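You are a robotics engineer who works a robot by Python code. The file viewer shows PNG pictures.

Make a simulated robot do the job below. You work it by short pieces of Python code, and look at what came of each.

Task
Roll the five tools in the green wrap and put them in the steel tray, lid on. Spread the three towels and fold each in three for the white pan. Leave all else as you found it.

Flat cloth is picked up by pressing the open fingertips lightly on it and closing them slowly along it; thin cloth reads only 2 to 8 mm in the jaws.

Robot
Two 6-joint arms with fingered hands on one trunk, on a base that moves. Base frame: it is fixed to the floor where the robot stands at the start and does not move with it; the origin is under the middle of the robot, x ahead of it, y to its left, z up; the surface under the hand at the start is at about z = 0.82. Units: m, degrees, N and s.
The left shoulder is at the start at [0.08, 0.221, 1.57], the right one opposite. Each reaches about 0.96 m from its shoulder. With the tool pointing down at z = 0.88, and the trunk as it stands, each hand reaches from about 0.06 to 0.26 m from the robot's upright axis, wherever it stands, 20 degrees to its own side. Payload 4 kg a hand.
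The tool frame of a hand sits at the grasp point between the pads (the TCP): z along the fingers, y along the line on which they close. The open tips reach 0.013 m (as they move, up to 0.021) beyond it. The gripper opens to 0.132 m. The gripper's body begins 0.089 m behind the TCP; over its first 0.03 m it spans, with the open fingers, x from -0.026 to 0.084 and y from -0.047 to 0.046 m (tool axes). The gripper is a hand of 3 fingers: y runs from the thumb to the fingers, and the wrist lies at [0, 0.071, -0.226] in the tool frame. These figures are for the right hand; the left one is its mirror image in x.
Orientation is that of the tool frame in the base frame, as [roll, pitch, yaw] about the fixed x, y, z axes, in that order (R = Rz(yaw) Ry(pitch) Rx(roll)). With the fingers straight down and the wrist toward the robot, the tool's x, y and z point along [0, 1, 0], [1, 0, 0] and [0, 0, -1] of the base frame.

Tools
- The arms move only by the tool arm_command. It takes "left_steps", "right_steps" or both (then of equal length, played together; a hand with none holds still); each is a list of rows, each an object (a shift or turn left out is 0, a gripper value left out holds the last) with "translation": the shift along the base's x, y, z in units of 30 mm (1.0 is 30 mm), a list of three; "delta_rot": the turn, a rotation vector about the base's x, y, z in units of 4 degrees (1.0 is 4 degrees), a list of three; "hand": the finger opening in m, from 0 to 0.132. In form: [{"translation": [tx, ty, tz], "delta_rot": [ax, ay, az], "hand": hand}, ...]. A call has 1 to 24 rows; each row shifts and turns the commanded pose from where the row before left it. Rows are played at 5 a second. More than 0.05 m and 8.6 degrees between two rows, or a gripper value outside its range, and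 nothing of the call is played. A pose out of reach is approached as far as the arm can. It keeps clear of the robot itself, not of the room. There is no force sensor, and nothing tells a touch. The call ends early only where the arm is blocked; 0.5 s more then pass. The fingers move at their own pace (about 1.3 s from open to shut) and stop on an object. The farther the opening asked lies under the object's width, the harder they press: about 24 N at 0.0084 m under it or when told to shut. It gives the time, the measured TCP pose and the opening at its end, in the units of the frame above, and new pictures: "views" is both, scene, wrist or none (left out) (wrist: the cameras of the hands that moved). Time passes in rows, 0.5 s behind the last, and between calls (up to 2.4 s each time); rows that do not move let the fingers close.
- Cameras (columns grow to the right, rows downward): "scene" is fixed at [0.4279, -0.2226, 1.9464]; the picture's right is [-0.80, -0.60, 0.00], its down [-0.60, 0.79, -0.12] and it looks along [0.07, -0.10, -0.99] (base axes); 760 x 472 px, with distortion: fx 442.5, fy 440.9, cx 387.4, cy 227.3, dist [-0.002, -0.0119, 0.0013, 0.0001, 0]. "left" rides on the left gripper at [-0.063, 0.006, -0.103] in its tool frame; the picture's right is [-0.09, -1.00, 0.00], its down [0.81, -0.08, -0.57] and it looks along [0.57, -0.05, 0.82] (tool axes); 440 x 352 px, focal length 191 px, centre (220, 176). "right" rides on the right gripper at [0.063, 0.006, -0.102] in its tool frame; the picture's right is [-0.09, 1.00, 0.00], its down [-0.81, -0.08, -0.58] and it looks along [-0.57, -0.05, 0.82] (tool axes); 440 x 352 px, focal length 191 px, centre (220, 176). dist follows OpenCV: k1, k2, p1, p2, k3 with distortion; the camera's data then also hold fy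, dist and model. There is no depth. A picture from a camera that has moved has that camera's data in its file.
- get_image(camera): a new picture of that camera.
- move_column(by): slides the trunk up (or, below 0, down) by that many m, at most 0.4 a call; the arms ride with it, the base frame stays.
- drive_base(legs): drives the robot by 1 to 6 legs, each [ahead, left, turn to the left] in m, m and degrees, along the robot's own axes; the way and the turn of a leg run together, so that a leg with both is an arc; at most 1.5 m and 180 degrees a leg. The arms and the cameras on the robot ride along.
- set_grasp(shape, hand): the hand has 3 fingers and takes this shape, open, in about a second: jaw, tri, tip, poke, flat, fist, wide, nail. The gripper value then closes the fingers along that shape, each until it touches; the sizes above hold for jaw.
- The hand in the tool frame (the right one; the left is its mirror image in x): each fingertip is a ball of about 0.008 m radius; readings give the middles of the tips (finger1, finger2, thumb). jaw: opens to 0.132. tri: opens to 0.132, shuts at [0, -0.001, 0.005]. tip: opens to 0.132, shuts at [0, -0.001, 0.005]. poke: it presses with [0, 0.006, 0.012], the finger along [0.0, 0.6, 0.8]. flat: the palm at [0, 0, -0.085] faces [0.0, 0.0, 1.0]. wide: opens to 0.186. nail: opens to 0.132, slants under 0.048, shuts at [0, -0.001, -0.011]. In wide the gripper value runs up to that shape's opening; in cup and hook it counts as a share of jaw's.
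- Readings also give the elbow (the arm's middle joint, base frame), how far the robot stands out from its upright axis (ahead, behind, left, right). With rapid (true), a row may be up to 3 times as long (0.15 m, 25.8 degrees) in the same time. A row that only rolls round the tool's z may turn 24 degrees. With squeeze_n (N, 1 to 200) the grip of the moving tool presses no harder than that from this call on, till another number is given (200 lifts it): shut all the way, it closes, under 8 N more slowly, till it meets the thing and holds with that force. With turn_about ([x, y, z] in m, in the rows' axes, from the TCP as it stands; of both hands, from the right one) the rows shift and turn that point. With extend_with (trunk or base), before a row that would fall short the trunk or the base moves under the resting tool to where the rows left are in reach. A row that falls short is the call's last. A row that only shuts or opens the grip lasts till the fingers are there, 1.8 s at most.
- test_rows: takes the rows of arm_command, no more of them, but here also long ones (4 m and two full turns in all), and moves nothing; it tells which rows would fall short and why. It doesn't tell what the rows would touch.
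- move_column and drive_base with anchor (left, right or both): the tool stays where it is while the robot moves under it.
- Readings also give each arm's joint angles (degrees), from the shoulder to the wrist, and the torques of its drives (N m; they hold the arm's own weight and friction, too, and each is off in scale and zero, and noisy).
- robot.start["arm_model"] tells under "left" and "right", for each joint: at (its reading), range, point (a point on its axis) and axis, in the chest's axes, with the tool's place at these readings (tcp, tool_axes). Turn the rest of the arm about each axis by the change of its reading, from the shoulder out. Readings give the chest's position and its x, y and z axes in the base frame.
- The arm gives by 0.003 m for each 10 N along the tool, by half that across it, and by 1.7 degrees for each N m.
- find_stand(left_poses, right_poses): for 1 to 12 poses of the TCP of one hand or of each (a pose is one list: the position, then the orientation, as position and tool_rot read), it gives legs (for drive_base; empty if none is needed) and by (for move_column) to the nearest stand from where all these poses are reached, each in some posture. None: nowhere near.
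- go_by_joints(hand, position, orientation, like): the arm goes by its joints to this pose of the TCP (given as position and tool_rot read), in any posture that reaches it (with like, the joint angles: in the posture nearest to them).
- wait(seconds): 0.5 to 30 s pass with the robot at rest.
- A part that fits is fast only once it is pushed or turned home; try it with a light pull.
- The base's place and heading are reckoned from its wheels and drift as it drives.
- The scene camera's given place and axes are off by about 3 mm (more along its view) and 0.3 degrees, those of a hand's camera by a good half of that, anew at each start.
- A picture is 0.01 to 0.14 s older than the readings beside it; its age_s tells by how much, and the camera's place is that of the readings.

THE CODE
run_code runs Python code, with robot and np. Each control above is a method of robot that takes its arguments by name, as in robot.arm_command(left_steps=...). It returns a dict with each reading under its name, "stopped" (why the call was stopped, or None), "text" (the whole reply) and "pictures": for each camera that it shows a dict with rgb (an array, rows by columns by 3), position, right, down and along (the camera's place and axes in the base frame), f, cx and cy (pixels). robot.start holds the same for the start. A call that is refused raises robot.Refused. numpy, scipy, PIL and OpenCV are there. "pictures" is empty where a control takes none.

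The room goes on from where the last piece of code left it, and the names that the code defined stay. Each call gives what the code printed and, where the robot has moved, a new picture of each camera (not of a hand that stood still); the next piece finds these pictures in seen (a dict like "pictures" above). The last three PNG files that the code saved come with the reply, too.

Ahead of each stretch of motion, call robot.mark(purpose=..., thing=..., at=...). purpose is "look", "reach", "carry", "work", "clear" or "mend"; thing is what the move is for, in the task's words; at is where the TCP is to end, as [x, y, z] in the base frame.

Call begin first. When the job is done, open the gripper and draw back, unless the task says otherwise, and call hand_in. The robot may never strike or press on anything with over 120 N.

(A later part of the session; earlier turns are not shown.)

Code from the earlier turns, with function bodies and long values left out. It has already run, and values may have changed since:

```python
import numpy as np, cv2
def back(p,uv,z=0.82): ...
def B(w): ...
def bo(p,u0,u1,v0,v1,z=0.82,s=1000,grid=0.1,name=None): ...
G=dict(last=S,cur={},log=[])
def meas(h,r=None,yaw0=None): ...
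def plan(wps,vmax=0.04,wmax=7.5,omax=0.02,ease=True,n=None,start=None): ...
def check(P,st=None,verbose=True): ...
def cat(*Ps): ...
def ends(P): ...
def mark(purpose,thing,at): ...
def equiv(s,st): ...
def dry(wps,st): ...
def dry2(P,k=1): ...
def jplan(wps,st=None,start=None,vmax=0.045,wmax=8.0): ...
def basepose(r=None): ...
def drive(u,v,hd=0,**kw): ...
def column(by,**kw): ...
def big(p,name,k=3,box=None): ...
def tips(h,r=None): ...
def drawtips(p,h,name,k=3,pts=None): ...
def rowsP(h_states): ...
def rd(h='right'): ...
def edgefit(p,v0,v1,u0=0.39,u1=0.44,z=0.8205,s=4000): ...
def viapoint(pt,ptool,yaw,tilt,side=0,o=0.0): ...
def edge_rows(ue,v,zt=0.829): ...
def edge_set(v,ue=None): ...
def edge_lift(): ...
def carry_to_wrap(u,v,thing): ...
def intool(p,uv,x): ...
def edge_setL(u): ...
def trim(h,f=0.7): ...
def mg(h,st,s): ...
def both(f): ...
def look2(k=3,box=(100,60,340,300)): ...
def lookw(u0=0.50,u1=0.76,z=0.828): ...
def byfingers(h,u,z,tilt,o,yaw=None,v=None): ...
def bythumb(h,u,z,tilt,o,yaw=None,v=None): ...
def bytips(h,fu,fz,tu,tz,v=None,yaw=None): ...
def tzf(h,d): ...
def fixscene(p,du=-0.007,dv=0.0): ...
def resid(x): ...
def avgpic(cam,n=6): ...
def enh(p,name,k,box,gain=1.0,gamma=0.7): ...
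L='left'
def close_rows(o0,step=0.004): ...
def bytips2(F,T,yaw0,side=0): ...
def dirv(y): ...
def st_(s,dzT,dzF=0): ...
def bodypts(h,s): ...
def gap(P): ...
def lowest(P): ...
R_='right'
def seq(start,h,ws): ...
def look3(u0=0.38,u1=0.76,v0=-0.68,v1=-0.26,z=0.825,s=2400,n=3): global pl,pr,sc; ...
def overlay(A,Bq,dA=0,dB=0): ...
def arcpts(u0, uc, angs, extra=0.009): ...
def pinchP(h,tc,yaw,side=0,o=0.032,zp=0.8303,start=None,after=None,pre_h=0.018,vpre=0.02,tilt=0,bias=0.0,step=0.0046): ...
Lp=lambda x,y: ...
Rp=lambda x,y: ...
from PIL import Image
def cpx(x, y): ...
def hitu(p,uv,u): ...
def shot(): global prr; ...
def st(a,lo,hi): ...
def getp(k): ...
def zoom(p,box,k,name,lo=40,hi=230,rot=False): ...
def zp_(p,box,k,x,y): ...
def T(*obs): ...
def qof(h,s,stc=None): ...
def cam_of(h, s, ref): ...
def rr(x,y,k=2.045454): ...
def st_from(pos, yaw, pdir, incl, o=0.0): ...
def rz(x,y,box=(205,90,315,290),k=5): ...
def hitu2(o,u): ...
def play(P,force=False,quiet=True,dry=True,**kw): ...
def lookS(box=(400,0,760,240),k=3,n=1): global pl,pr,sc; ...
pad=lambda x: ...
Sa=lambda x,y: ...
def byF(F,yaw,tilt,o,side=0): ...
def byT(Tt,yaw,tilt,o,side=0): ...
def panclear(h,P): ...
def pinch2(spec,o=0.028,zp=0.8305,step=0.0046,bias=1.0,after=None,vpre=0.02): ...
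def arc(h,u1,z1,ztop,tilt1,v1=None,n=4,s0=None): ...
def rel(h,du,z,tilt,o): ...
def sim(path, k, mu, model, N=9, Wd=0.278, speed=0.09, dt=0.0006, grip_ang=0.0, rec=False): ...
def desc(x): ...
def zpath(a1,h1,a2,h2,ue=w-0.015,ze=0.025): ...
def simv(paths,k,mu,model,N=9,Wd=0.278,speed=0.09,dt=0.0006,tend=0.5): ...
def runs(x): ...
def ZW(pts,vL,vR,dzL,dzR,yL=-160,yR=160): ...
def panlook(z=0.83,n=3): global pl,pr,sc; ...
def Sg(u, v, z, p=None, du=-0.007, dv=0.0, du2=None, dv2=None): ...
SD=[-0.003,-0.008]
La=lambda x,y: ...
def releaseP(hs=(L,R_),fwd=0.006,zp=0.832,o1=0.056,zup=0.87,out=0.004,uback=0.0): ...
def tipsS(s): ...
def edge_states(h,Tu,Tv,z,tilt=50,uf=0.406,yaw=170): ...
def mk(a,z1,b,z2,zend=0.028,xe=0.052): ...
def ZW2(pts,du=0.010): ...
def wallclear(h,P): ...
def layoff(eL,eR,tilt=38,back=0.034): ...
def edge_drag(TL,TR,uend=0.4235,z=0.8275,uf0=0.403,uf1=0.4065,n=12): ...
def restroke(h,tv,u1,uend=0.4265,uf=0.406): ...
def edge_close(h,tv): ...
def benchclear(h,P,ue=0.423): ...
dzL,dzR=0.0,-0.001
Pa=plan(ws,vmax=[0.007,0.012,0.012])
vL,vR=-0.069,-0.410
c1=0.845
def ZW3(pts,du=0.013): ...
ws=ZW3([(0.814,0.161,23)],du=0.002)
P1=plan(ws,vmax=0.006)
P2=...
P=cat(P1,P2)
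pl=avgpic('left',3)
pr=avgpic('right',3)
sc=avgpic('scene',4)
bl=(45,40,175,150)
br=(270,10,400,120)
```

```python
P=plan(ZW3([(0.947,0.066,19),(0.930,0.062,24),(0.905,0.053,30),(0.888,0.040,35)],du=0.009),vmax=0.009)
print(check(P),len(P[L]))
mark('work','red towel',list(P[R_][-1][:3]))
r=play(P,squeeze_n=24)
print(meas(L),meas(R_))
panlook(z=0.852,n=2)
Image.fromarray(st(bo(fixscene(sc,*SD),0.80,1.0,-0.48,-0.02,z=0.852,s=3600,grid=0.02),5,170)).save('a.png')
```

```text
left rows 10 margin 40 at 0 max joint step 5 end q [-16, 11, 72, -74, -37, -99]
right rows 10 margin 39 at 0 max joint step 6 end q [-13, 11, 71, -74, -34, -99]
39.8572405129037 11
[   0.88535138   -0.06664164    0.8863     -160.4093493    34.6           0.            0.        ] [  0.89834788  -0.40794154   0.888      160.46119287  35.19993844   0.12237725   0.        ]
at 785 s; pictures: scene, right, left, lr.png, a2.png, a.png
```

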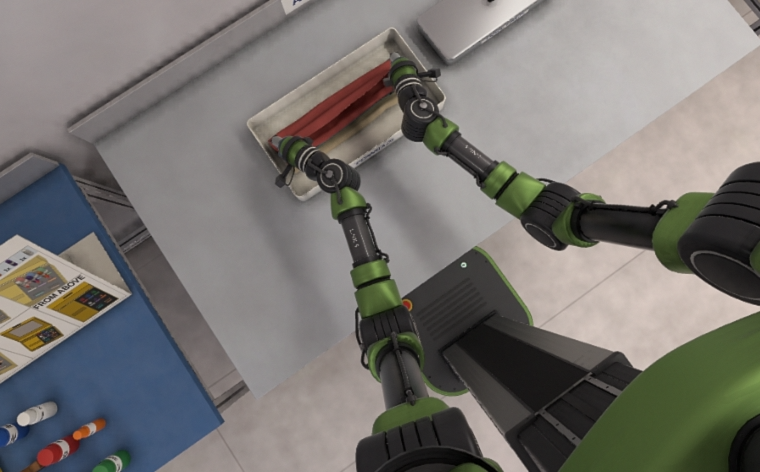

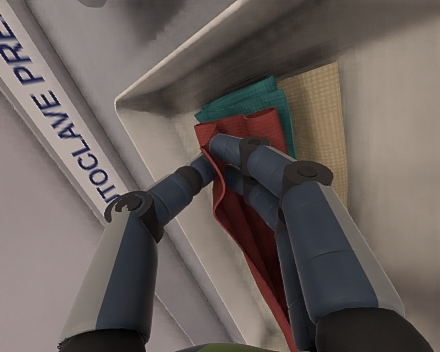

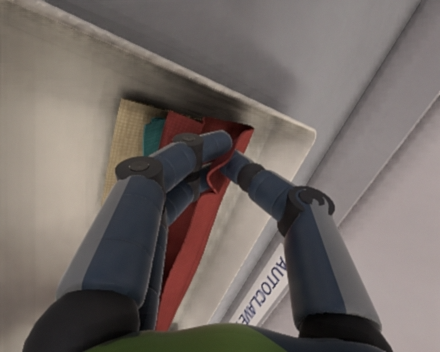

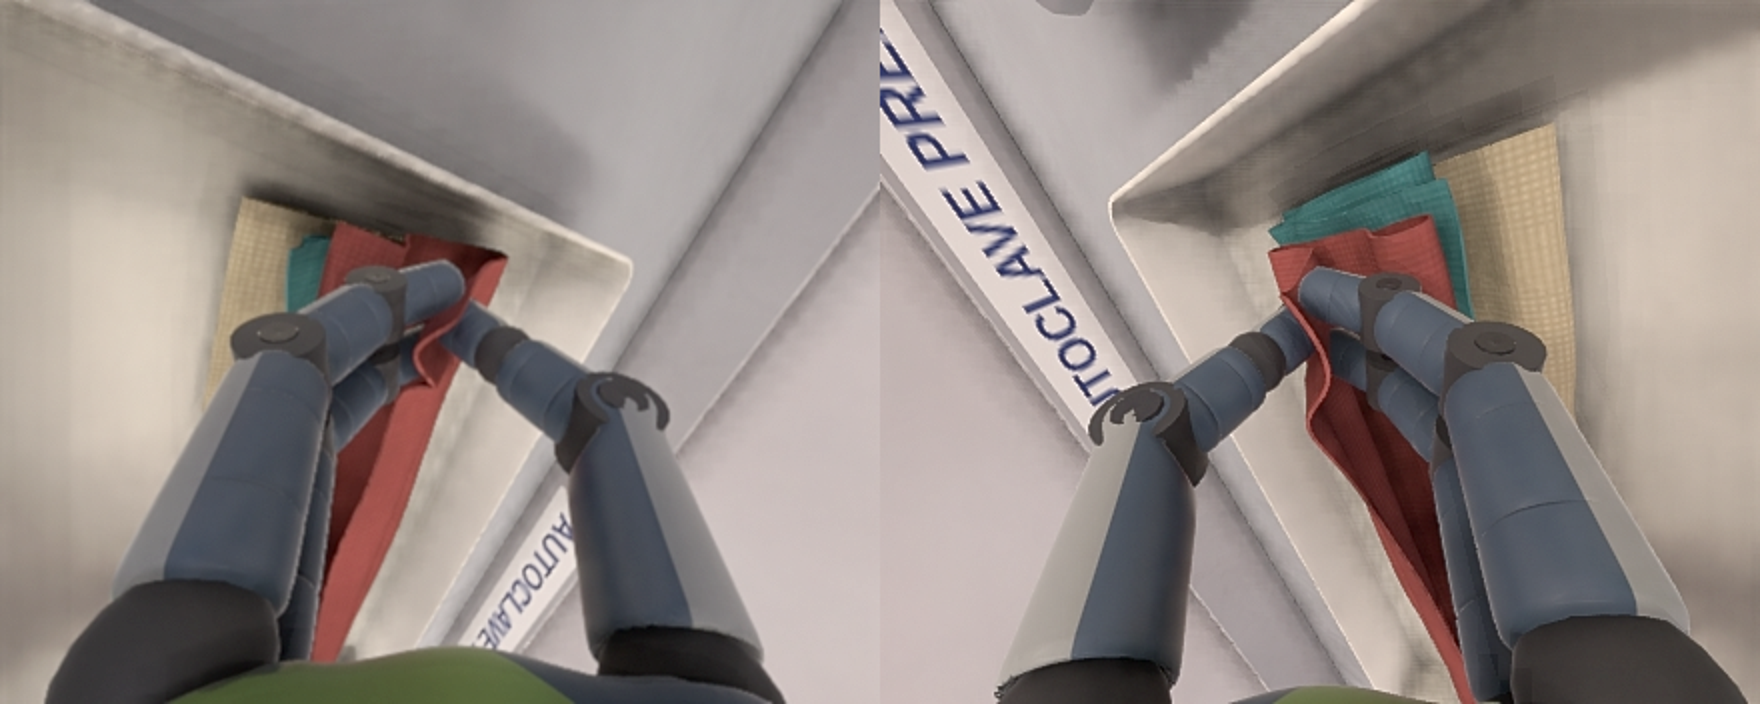

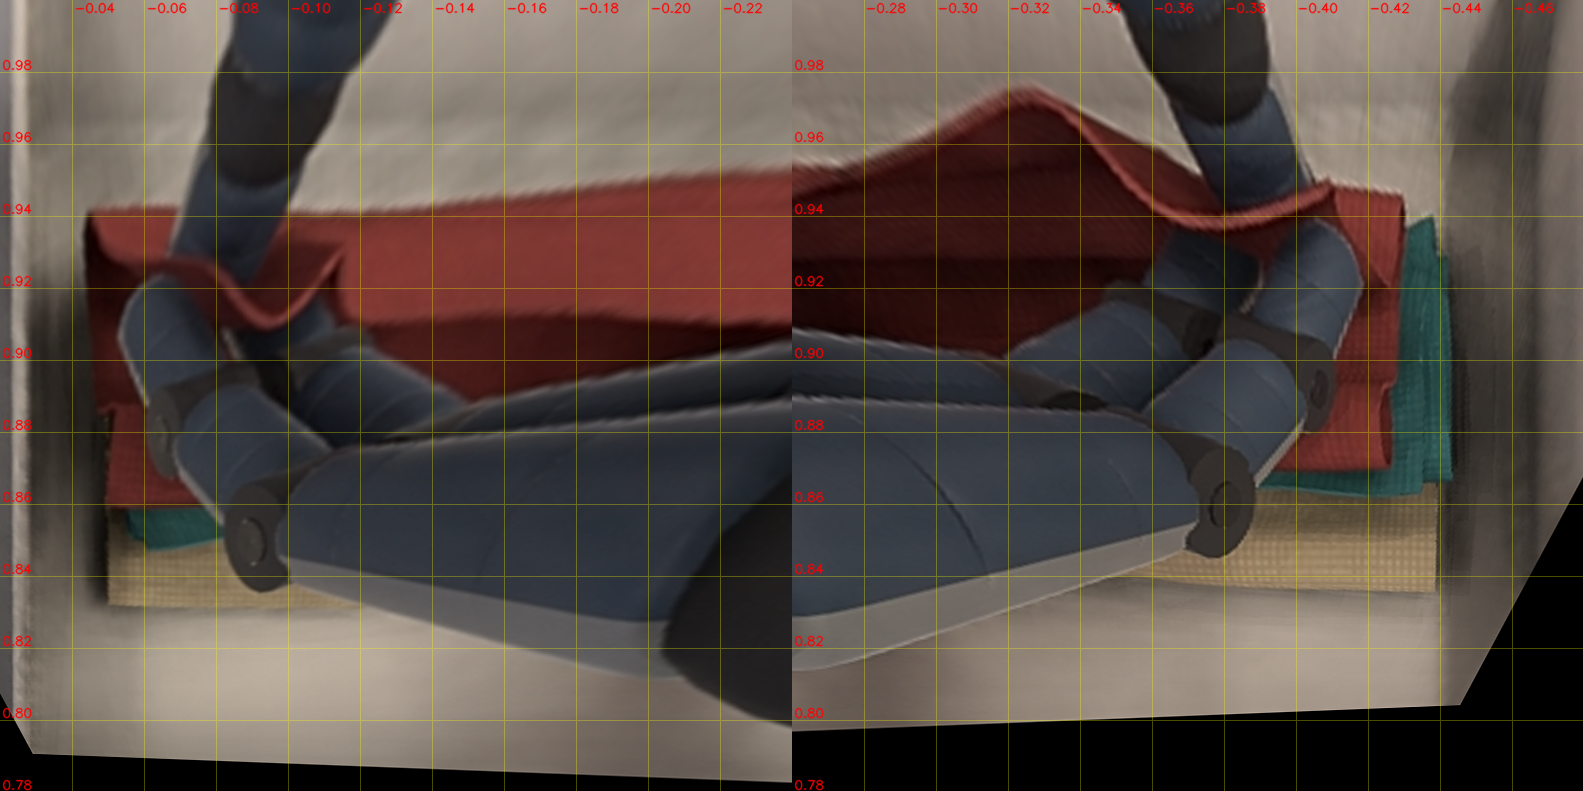

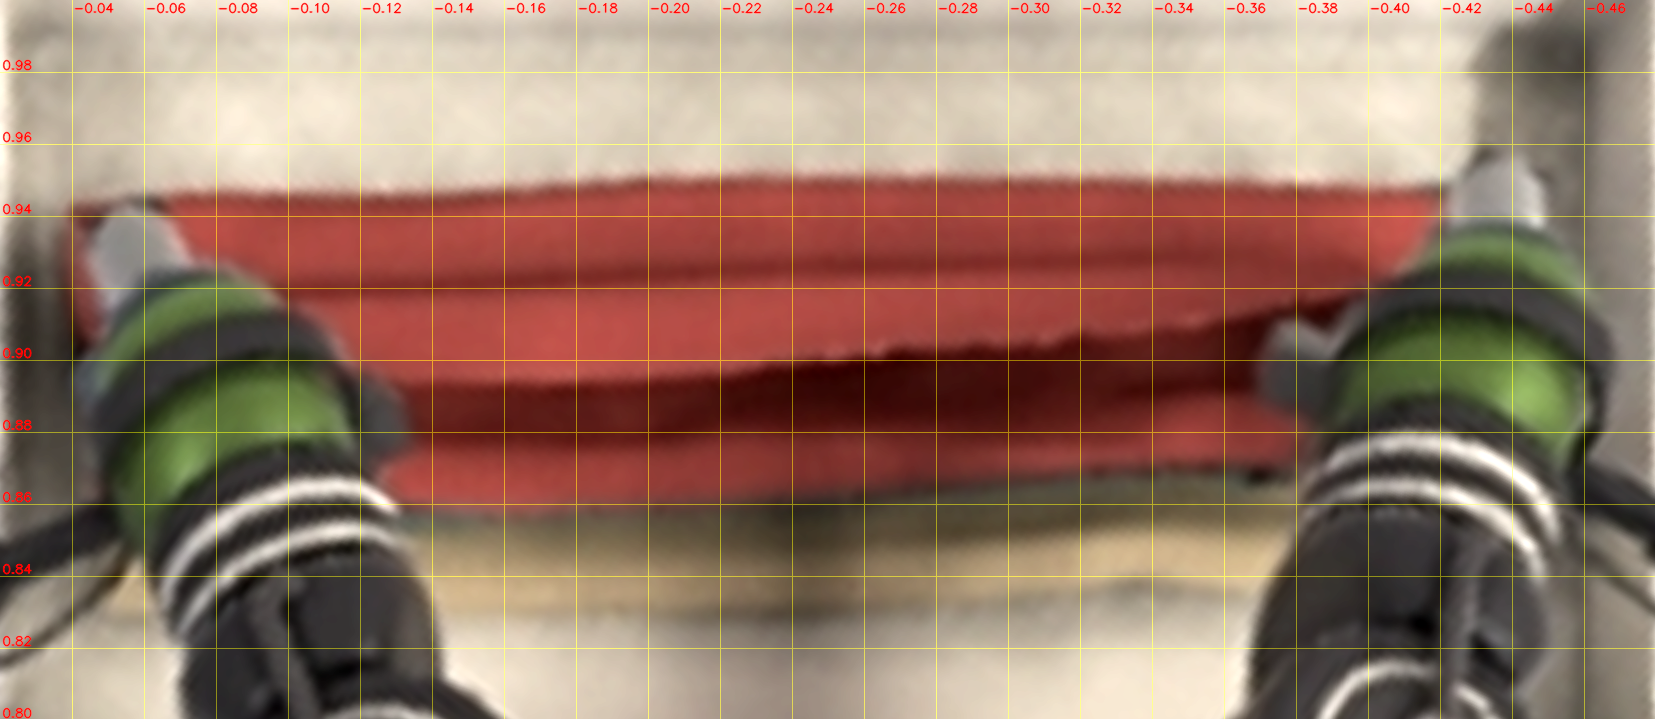

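```python
import inspect
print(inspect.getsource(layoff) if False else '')
print(G['cur'])
P1,P2=layoff((0.877,0.878),(0.885,0.877),back=0.041)
for h in P1:
    print(h,len(P1[h]),len(P2[h]))
    print(np.round(np.array(P1[h])[[0,-1]],3))
    print(np.round(np.array(P2[h]),3))
    print(wallclear(h,cat(P1,P2)))
```

```text

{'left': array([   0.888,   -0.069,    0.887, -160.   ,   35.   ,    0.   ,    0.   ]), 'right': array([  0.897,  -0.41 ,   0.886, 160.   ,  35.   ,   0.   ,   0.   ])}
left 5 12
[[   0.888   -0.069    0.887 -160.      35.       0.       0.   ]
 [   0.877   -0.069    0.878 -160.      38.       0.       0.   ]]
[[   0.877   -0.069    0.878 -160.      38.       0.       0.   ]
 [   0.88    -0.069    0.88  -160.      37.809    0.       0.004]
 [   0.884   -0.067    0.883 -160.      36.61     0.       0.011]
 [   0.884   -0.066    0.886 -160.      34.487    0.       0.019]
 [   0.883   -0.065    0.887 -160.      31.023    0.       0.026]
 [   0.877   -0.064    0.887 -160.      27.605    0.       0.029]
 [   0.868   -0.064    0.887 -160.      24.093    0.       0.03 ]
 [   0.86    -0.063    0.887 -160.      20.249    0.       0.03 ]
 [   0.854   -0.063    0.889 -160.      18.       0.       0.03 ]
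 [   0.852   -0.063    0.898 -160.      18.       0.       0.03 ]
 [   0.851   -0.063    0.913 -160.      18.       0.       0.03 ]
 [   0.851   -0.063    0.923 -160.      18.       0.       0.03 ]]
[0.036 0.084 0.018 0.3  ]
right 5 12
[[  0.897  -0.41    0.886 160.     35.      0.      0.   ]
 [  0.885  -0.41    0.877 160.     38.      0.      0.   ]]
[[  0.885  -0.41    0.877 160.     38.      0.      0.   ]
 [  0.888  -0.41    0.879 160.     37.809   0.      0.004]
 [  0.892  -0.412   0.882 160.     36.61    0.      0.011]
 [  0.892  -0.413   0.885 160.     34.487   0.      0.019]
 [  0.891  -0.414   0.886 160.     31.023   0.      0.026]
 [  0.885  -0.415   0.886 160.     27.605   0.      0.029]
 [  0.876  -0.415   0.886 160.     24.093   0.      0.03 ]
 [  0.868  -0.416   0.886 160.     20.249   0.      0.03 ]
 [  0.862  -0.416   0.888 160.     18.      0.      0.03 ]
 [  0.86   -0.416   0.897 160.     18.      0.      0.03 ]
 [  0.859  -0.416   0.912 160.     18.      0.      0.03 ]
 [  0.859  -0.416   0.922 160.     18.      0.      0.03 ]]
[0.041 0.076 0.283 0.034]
at 785 s; pictures: none, as the robot has not moved
```

```python
mark('work','red towel',[0.877,-0.069,0.878])
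r=play(P1,squeeze_n=24)
print(meas('left'),meas('right'))
panlook(0.86,4)
```

```text
[   0.87577098   -0.06631618    0.8787     -159.78747777   37.99993182   -0.12690174    0.        ] [  0.88620781  -0.40719407   0.8774     160.3906507   38.2          0.           0.        ]
at 787 s; pictures: scene, right, left, lr.png, a.png, a2.png
```

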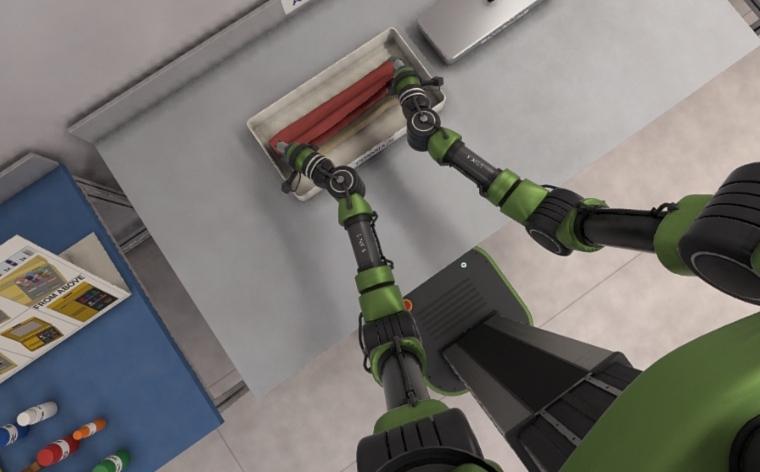

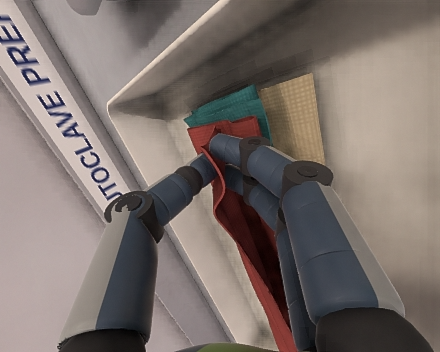

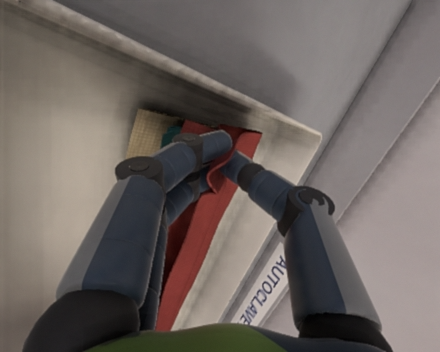

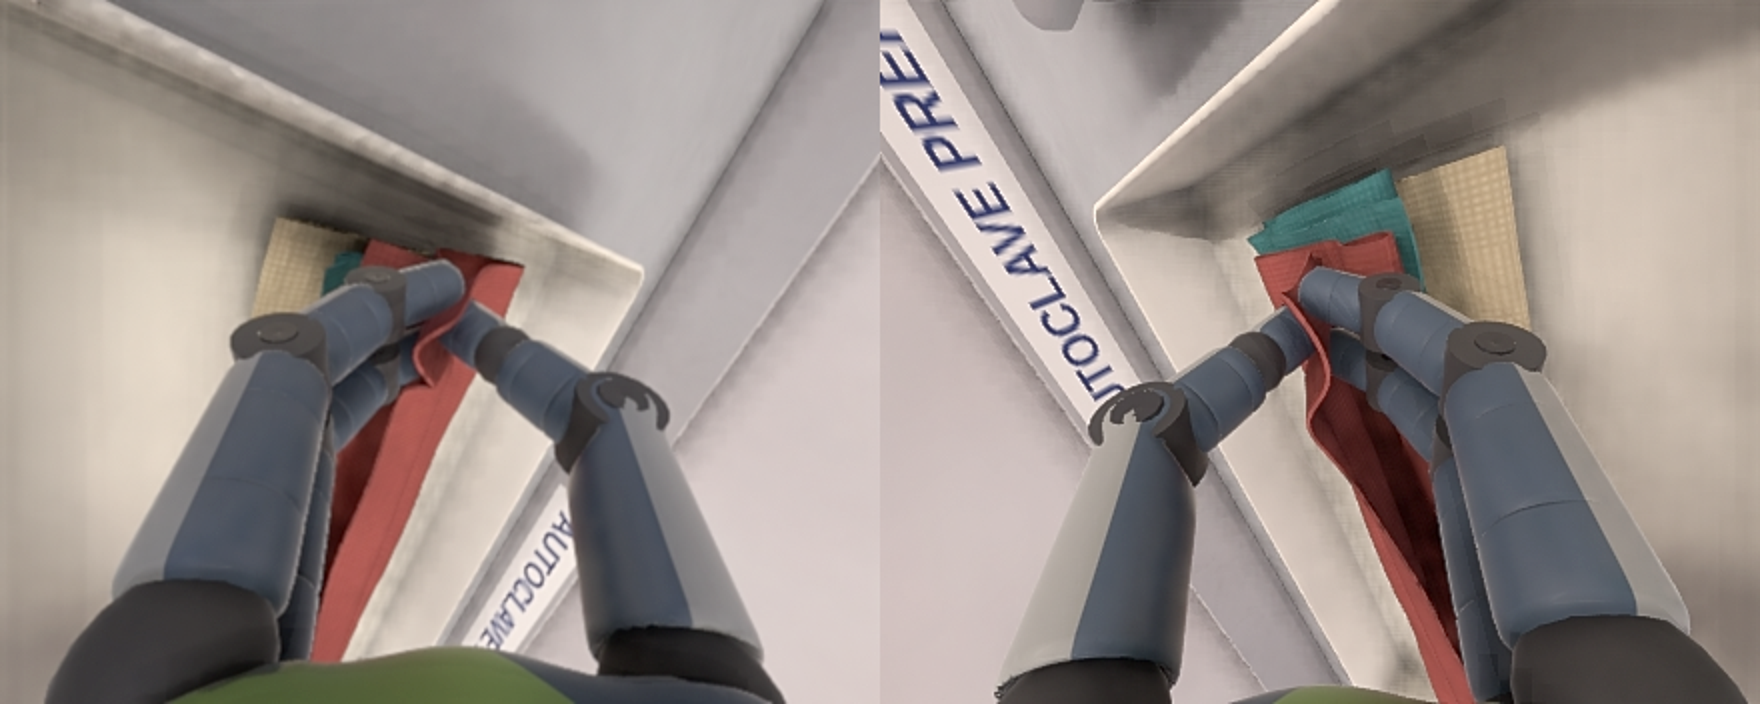

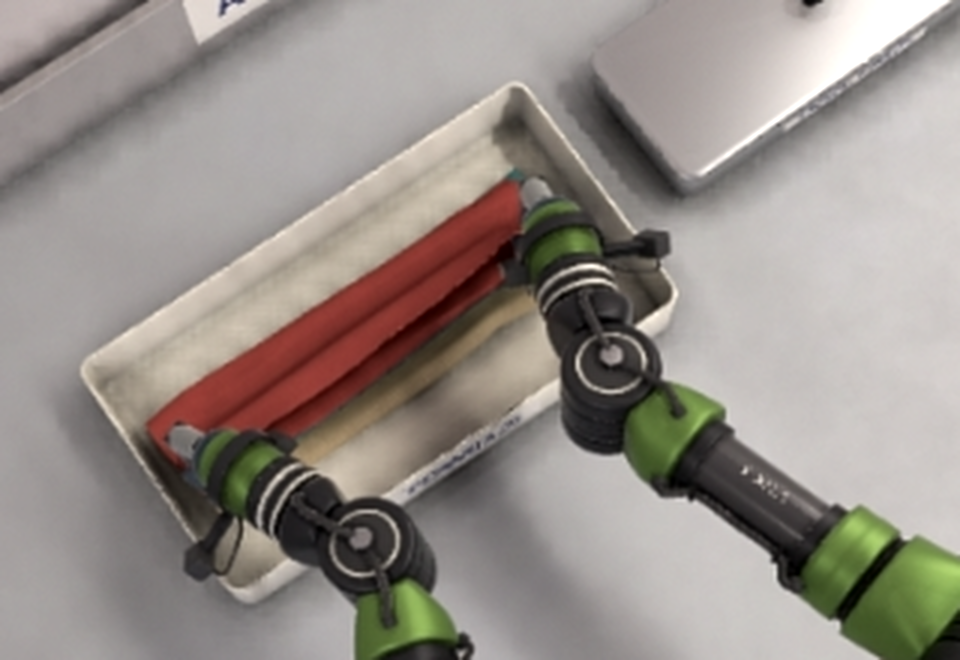

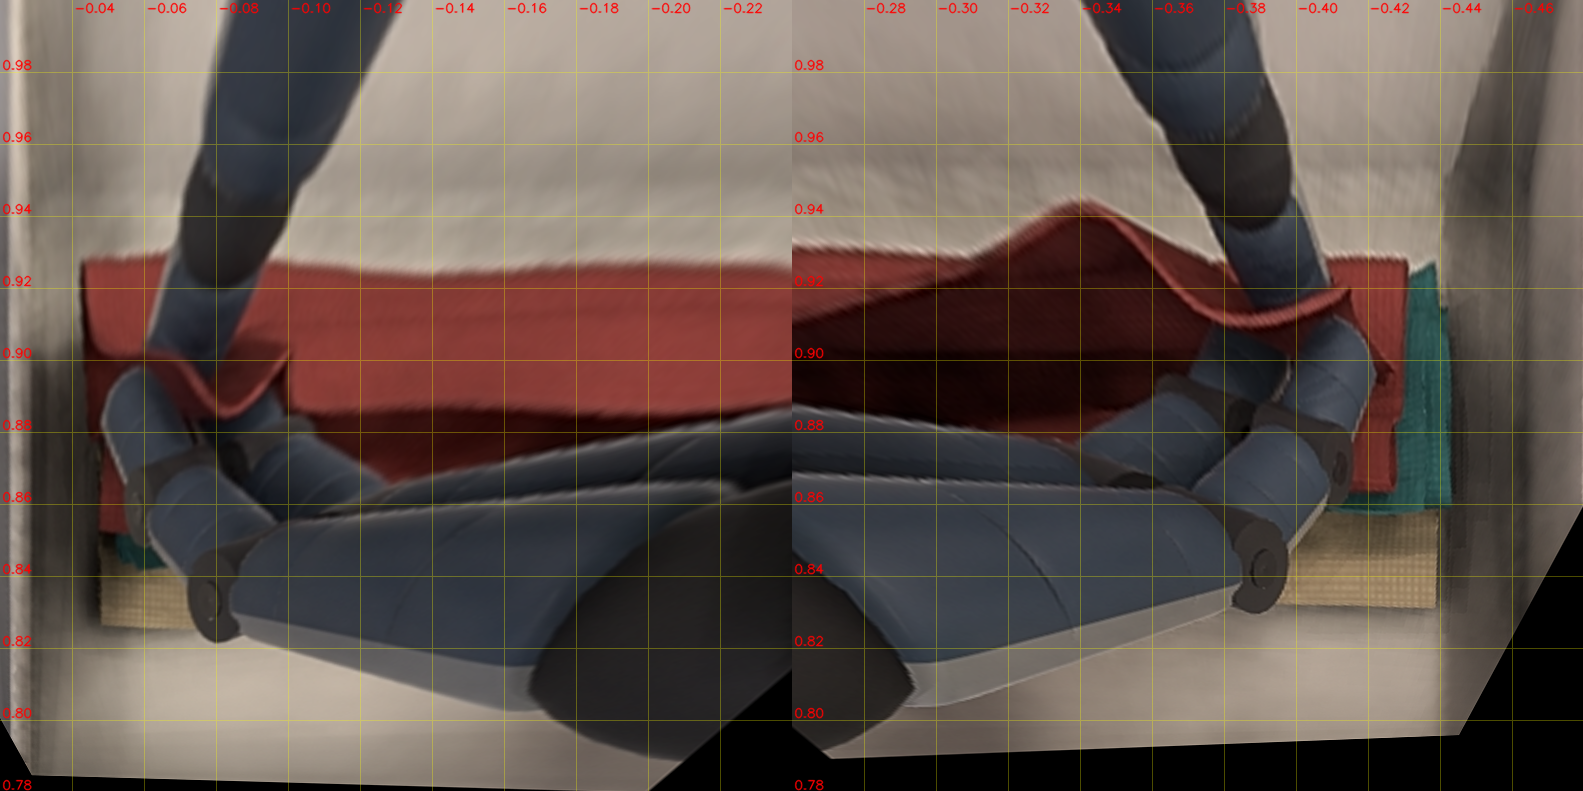

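```python
sc=avgpic('scene',6)
Image.fromarray(st(bo(fixscene(sc,*SD),0.80,1.0,-0.48,-0.02,z=0.86,s=3600,grid=0.02),5,170)).save('a.png')
print(tips('left'),tips('right'))
```

```text
[[ 0.87165708 -0.05492619  0.87308183]
 [ 0.8797361  -0.07752305  0.87093444]
 [ 0.88218751 -0.06394386  0.87871493]] [[ 0.88370941 -0.4192551   0.87249801]
 [ 0.8908198  -0.3959922   0.8685712 ]
 [ 0.89393239 -0.41026456  0.87719277]]
at 787 s; pictures: a.png
```

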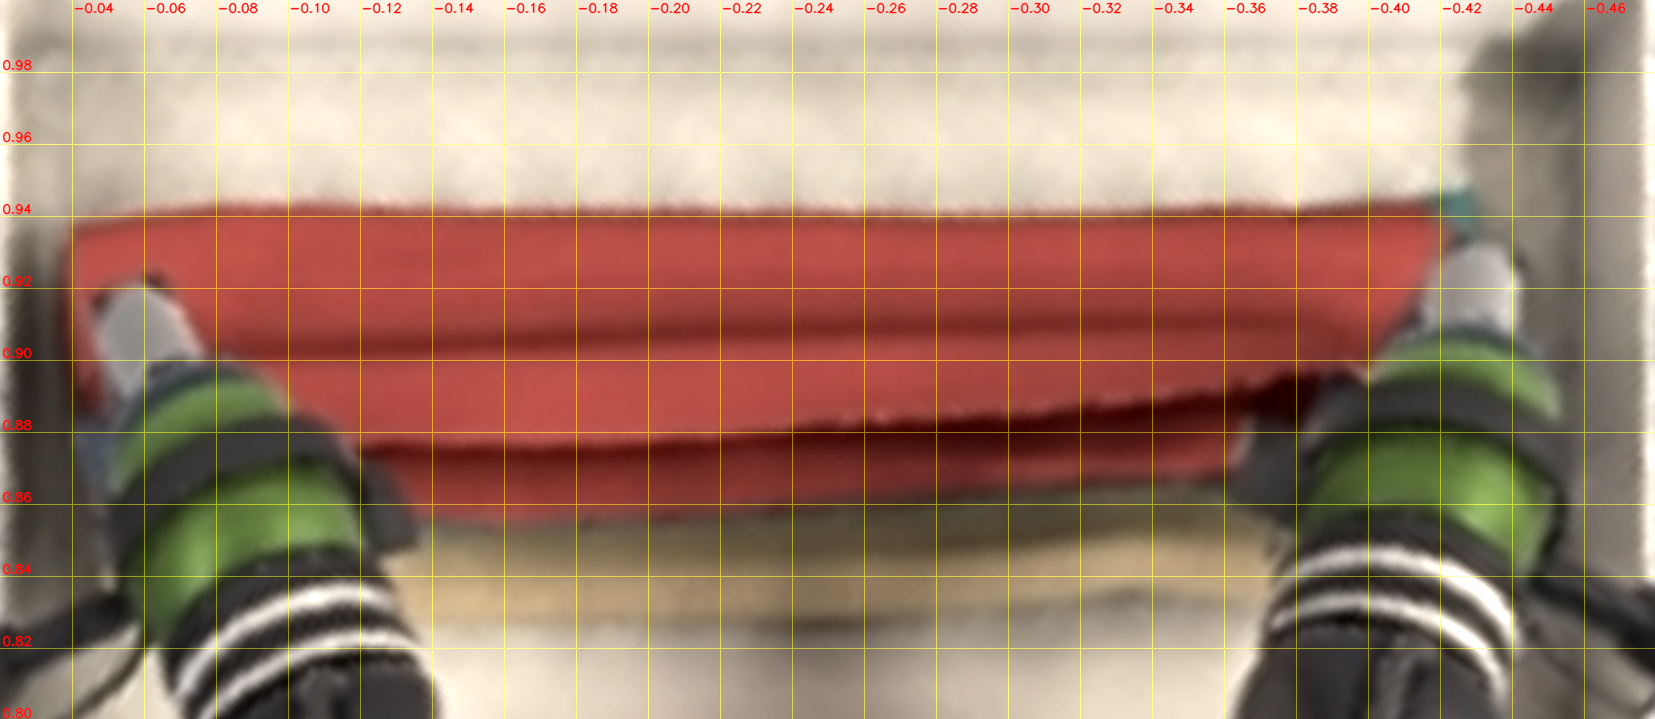

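```python
mark('clear','red towel',[0.854,-0.063,0.889])
r=play({h:P2[h][:-3] for h in P2},squeeze_n=24)
print(meas('left'),meas('right'))
panlook(0.86,4)
```

```text
[   0.85292936   -0.06119072    0.8879     -159.6093493    18.1           0.            0.0299    ] [  0.86255493  -0.4143349    0.8889     160.2906507   18.3          0.           0.0305    ]
at 789 s; pictures: scene, right, left, lr.png, a.png, a2.png
```

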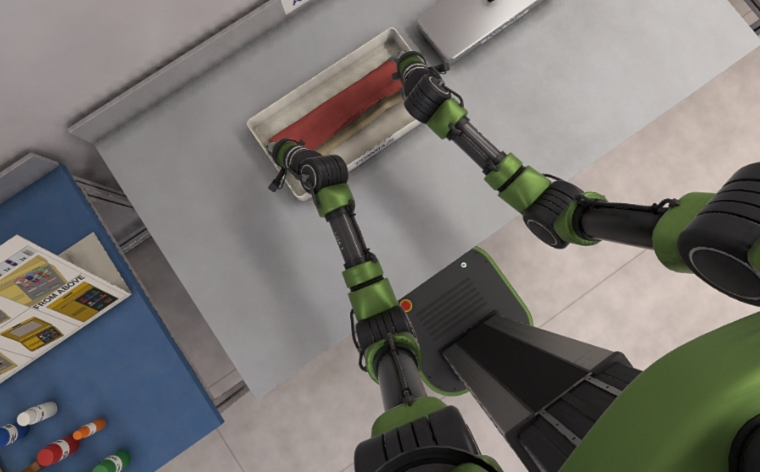

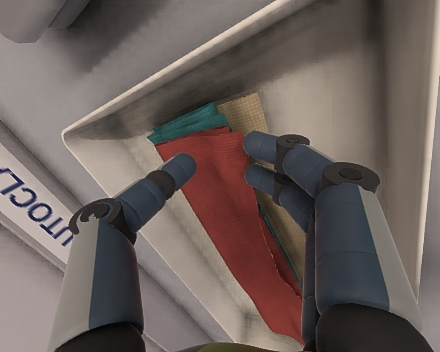

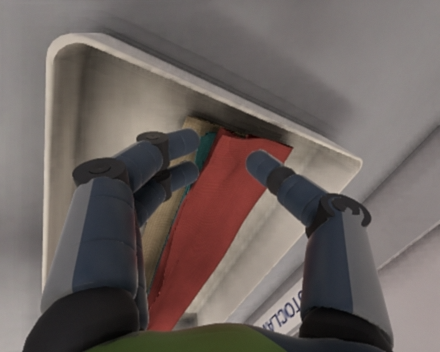

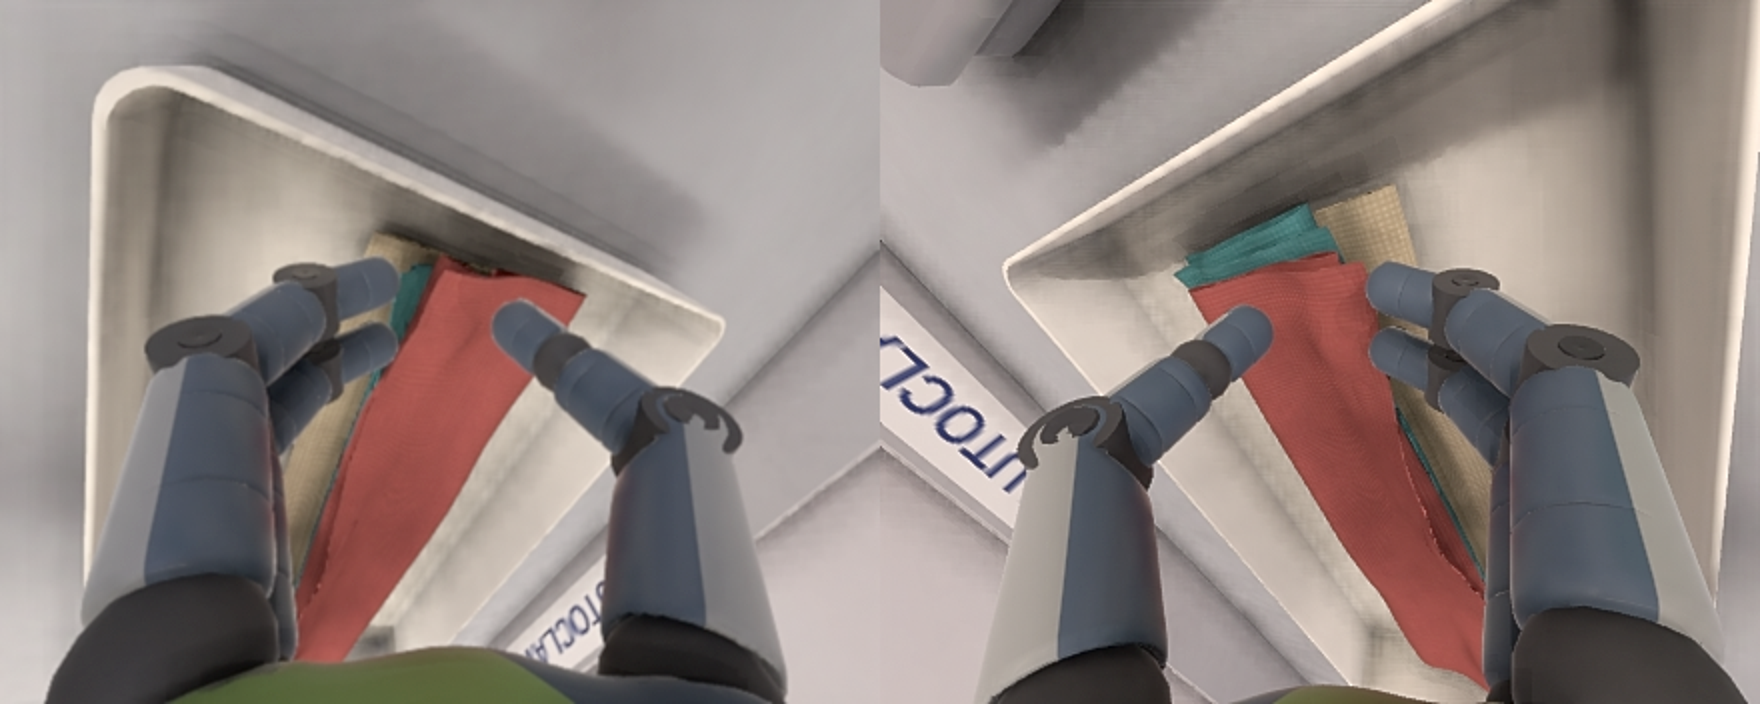

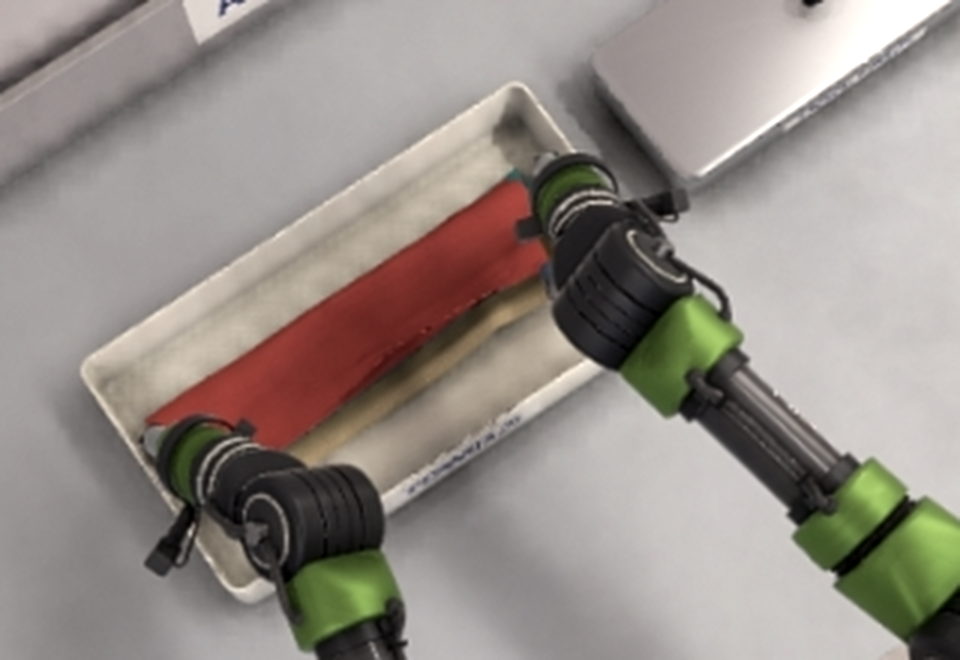

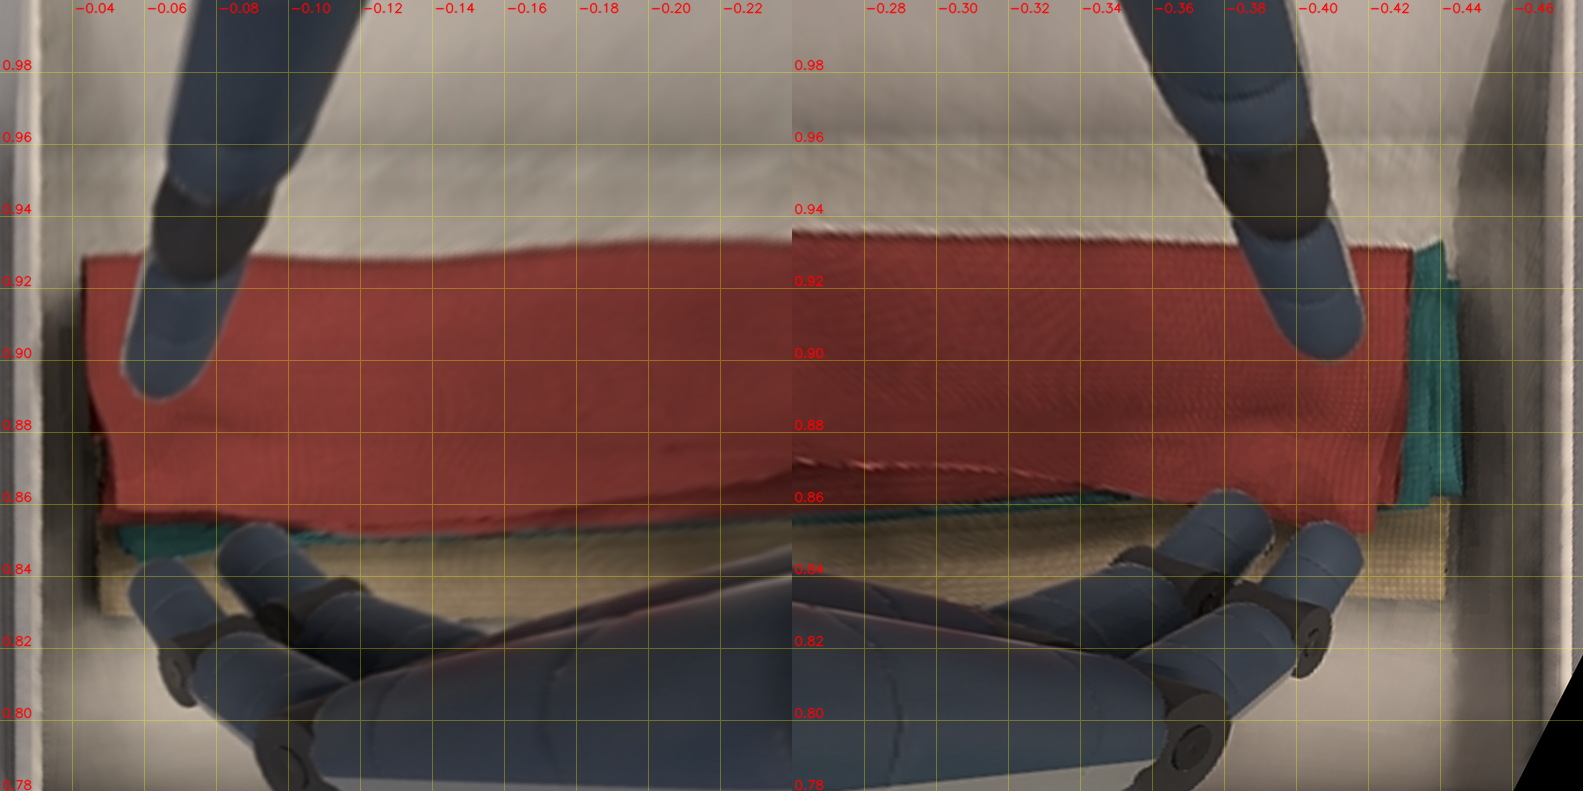

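```python
sc=avgpic('scene',6)
Image.fromarray(st(bo(fixscene(sc,*SD),0.80,1.0,-0.48,-0.02,z=0.86,s=3600,grid=0.02),5,170)).save('a.png')
a=avgpic('right',6); b=avgpic('left',6)
ra=np.array(a['rgb'] if isinstance(a,dict) else a); rb=np.array(b['rgb'] if isinstance(b,dict) else b)
def crop(im,x0,y0,x1,y1,k):
    c=np.clip(im[y0:y1,x0:x1].astype(float)*1.5,0,255).astype(np.uint8)
    return np.array(Image.fromarray(c).resize(((x1-x0)*k,(y1-y0)*k),Image.BICUBIC))
Image.fromarray(np.hstack([crop(rb,130,100,310,350,4),crop(ra,135,90,315,340,4)])).save('b.png')
cl=G['cur']['left'].copy(); cr=G['cur']['right'].copy()
print(cl,cr)
wl=[np.array([0.851,-0.066,0.93,-160,18,0,0.035]),np.array([0.80,-0.05,0.985,-160,18,0,0.06]),np.array([0.62,0.0,1.02,-160,12,0,0.08])]
wr=[np.array([0.859,-0.413,0.93,160,18,0,0.035]),np.array([0.81,-0.42,0.985,160,18,0,0.06]),np.array([0.62,-0.46,1.02,160,12,0,0.08])]
PB=plan({'left':wl,'right':wr},0.03,6,0.02)
print(len(PB['left']))
print(np.round(np.array(PB['left']),3))
print(check(PB), gap(PB), wallclear('left',PB), wallclear('right',PB))
```

```text
[   0.85387855   -0.0631224     0.88925012 -160.           18.            0.            0.03      ] [  0.86187855  -0.4158776    0.88825012 160.          18.           0.           0.03      ]
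13
[[   0.854   -0.063    0.889 -160.      18.       0.       0.03 ]
 [   0.853   -0.065    0.904 -160.      18.       0.       0.031]
 [   0.851   -0.066    0.931 -160.      18.       0.       0.035]
 [   0.838   -0.062    0.956 -160.      18.       0.       0.044]
 [   0.815   -0.055    0.977 -160.      18.       0.       0.055]
 [   0.792   -0.048    0.988 -160.      17.978    0.       0.062]
 [   0.769   -0.041    0.996 -160.      17.708    0.       0.066]
 [   0.745   -0.034    1.004 -160.      17.155    0.       0.07 ]
 [   0.72    -0.027    1.01  -160.      16.351    0.       0.074]
 [   0.693   -0.02     1.015 -160.      15.325    0.       0.077]
 [   0.665   -0.012    1.018 -160.      14.11     0.       0.079]
 [   0.635   -0.004    1.02  -160.      12.737    0.       0.08 ]
 [   0.62    -0.       1.02  -160.      12.       0.       0.08 ]]
left rows 12 margin 10 at 12 max joint step 7 end q [-8, -21, 137, -23, -70, -153]
right rows 12 margin 10 at 12 max joint step 7 end q [-7, -21, 137, -23, -70, -154]
9.59487990273476 (np.float64(0.133), 2) [0.036 0.11  0.018 0.349] [0.041 0.102 0.333 0.034]
at 789 s; pictures: a.png, b.png
```

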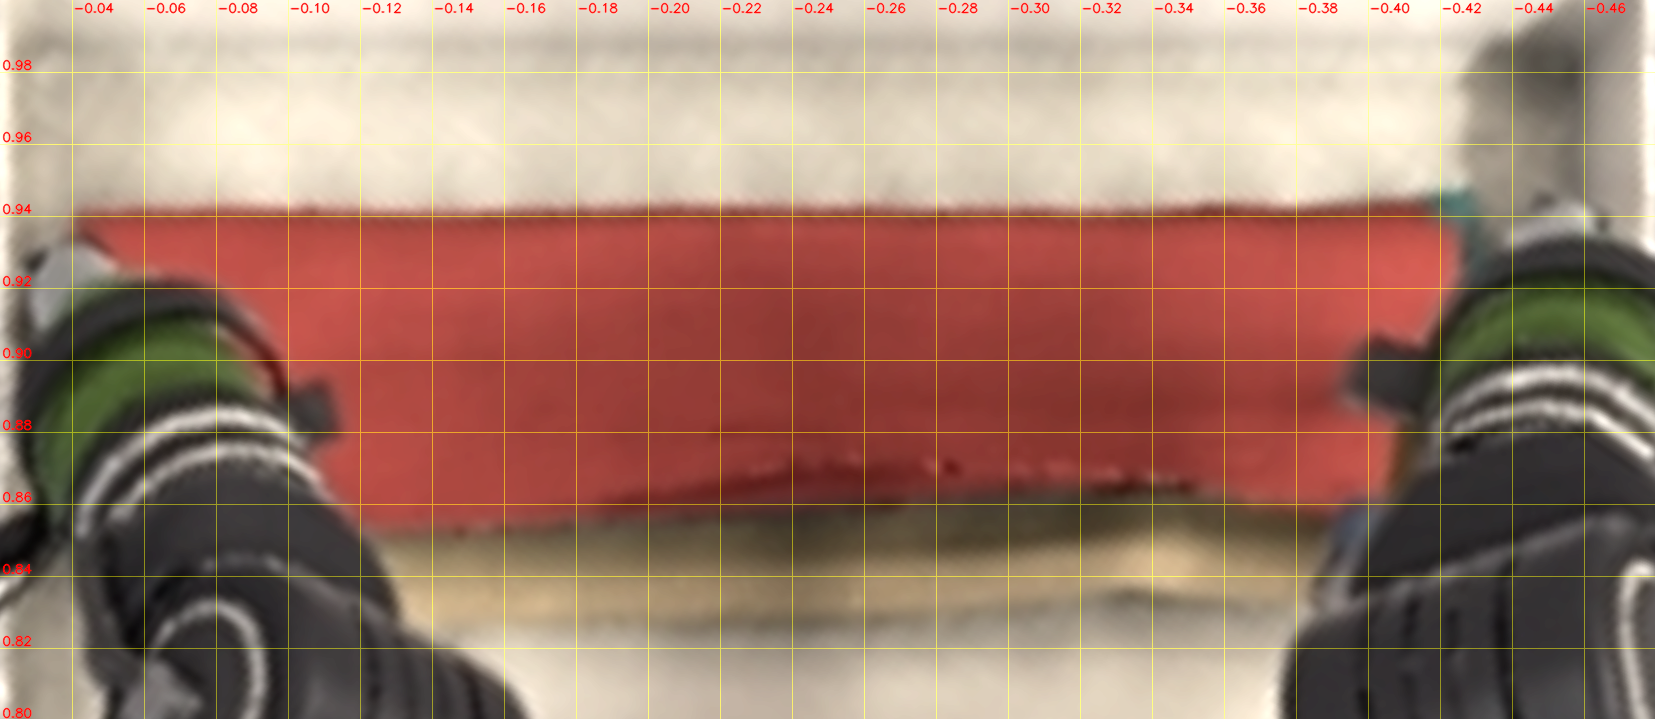

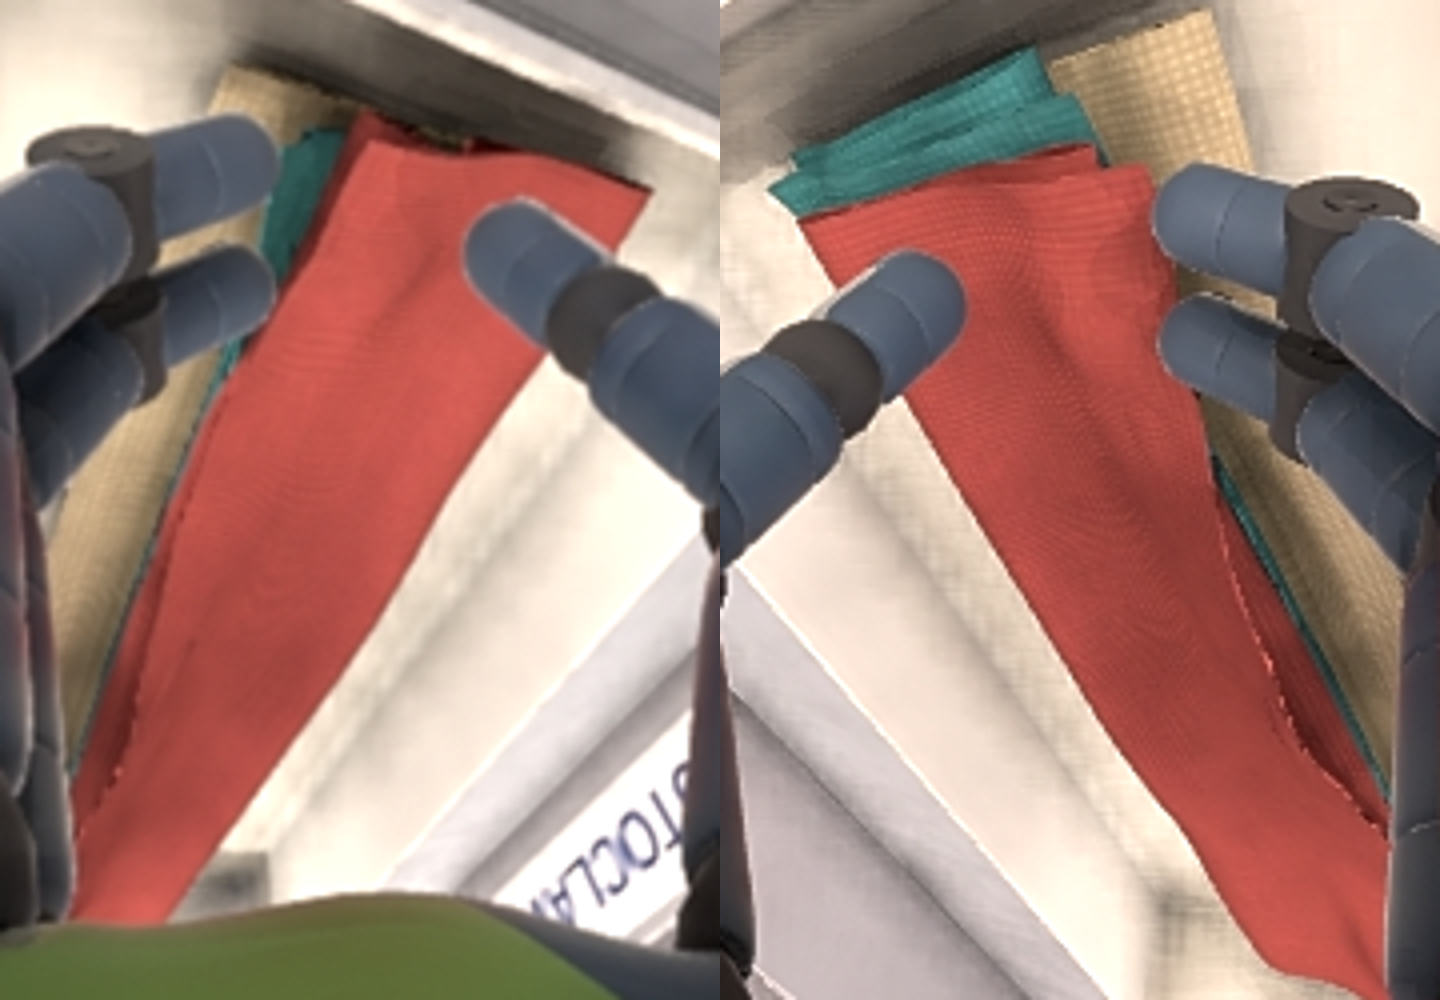

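```python
mark('clear','red towel',[0.62,0.0,1.02])
r=play(PB,squeeze_n=24)
print(meas('left'),meas('right'))
sc=avgpic('scene',8)
Image.fromarray(st(bo(fixscene(sc,*SD),0.72,1.04,-0.52,0.02,z=0.86,s=3000,grid=0.02),5,200)).save('a.png')
a=avgpic('right',6); b=avgpic('left',6)
ra=np.array(a['rgb'] if isinstance(a,dict) else a); rb=np.array(b['rgb'] if isinstance(b,dict) else b)
Image.fromarray(np.hstack([crop(rb,0,0,440,352,2),crop(ra,0,0,440,352,2)])).save('b.png')
s_=np.array(sc['rgb'] if isinstance(sc,dict) else sc).astype(np.uint8)
Image.fromarray(s_).resize((1520,944),Image.BICUBIC).save('c.png')
```

```text
[   0.61960114    0.00244944    1.0188     -159.9093493    12.1           0.            0.0797    ] [  0.61984885  -0.45861589   1.0204     160.2906507   12.2          0.           0.079     ]
at 792 s; pictures: scene, right, left, a.png, b.png, c.png
```

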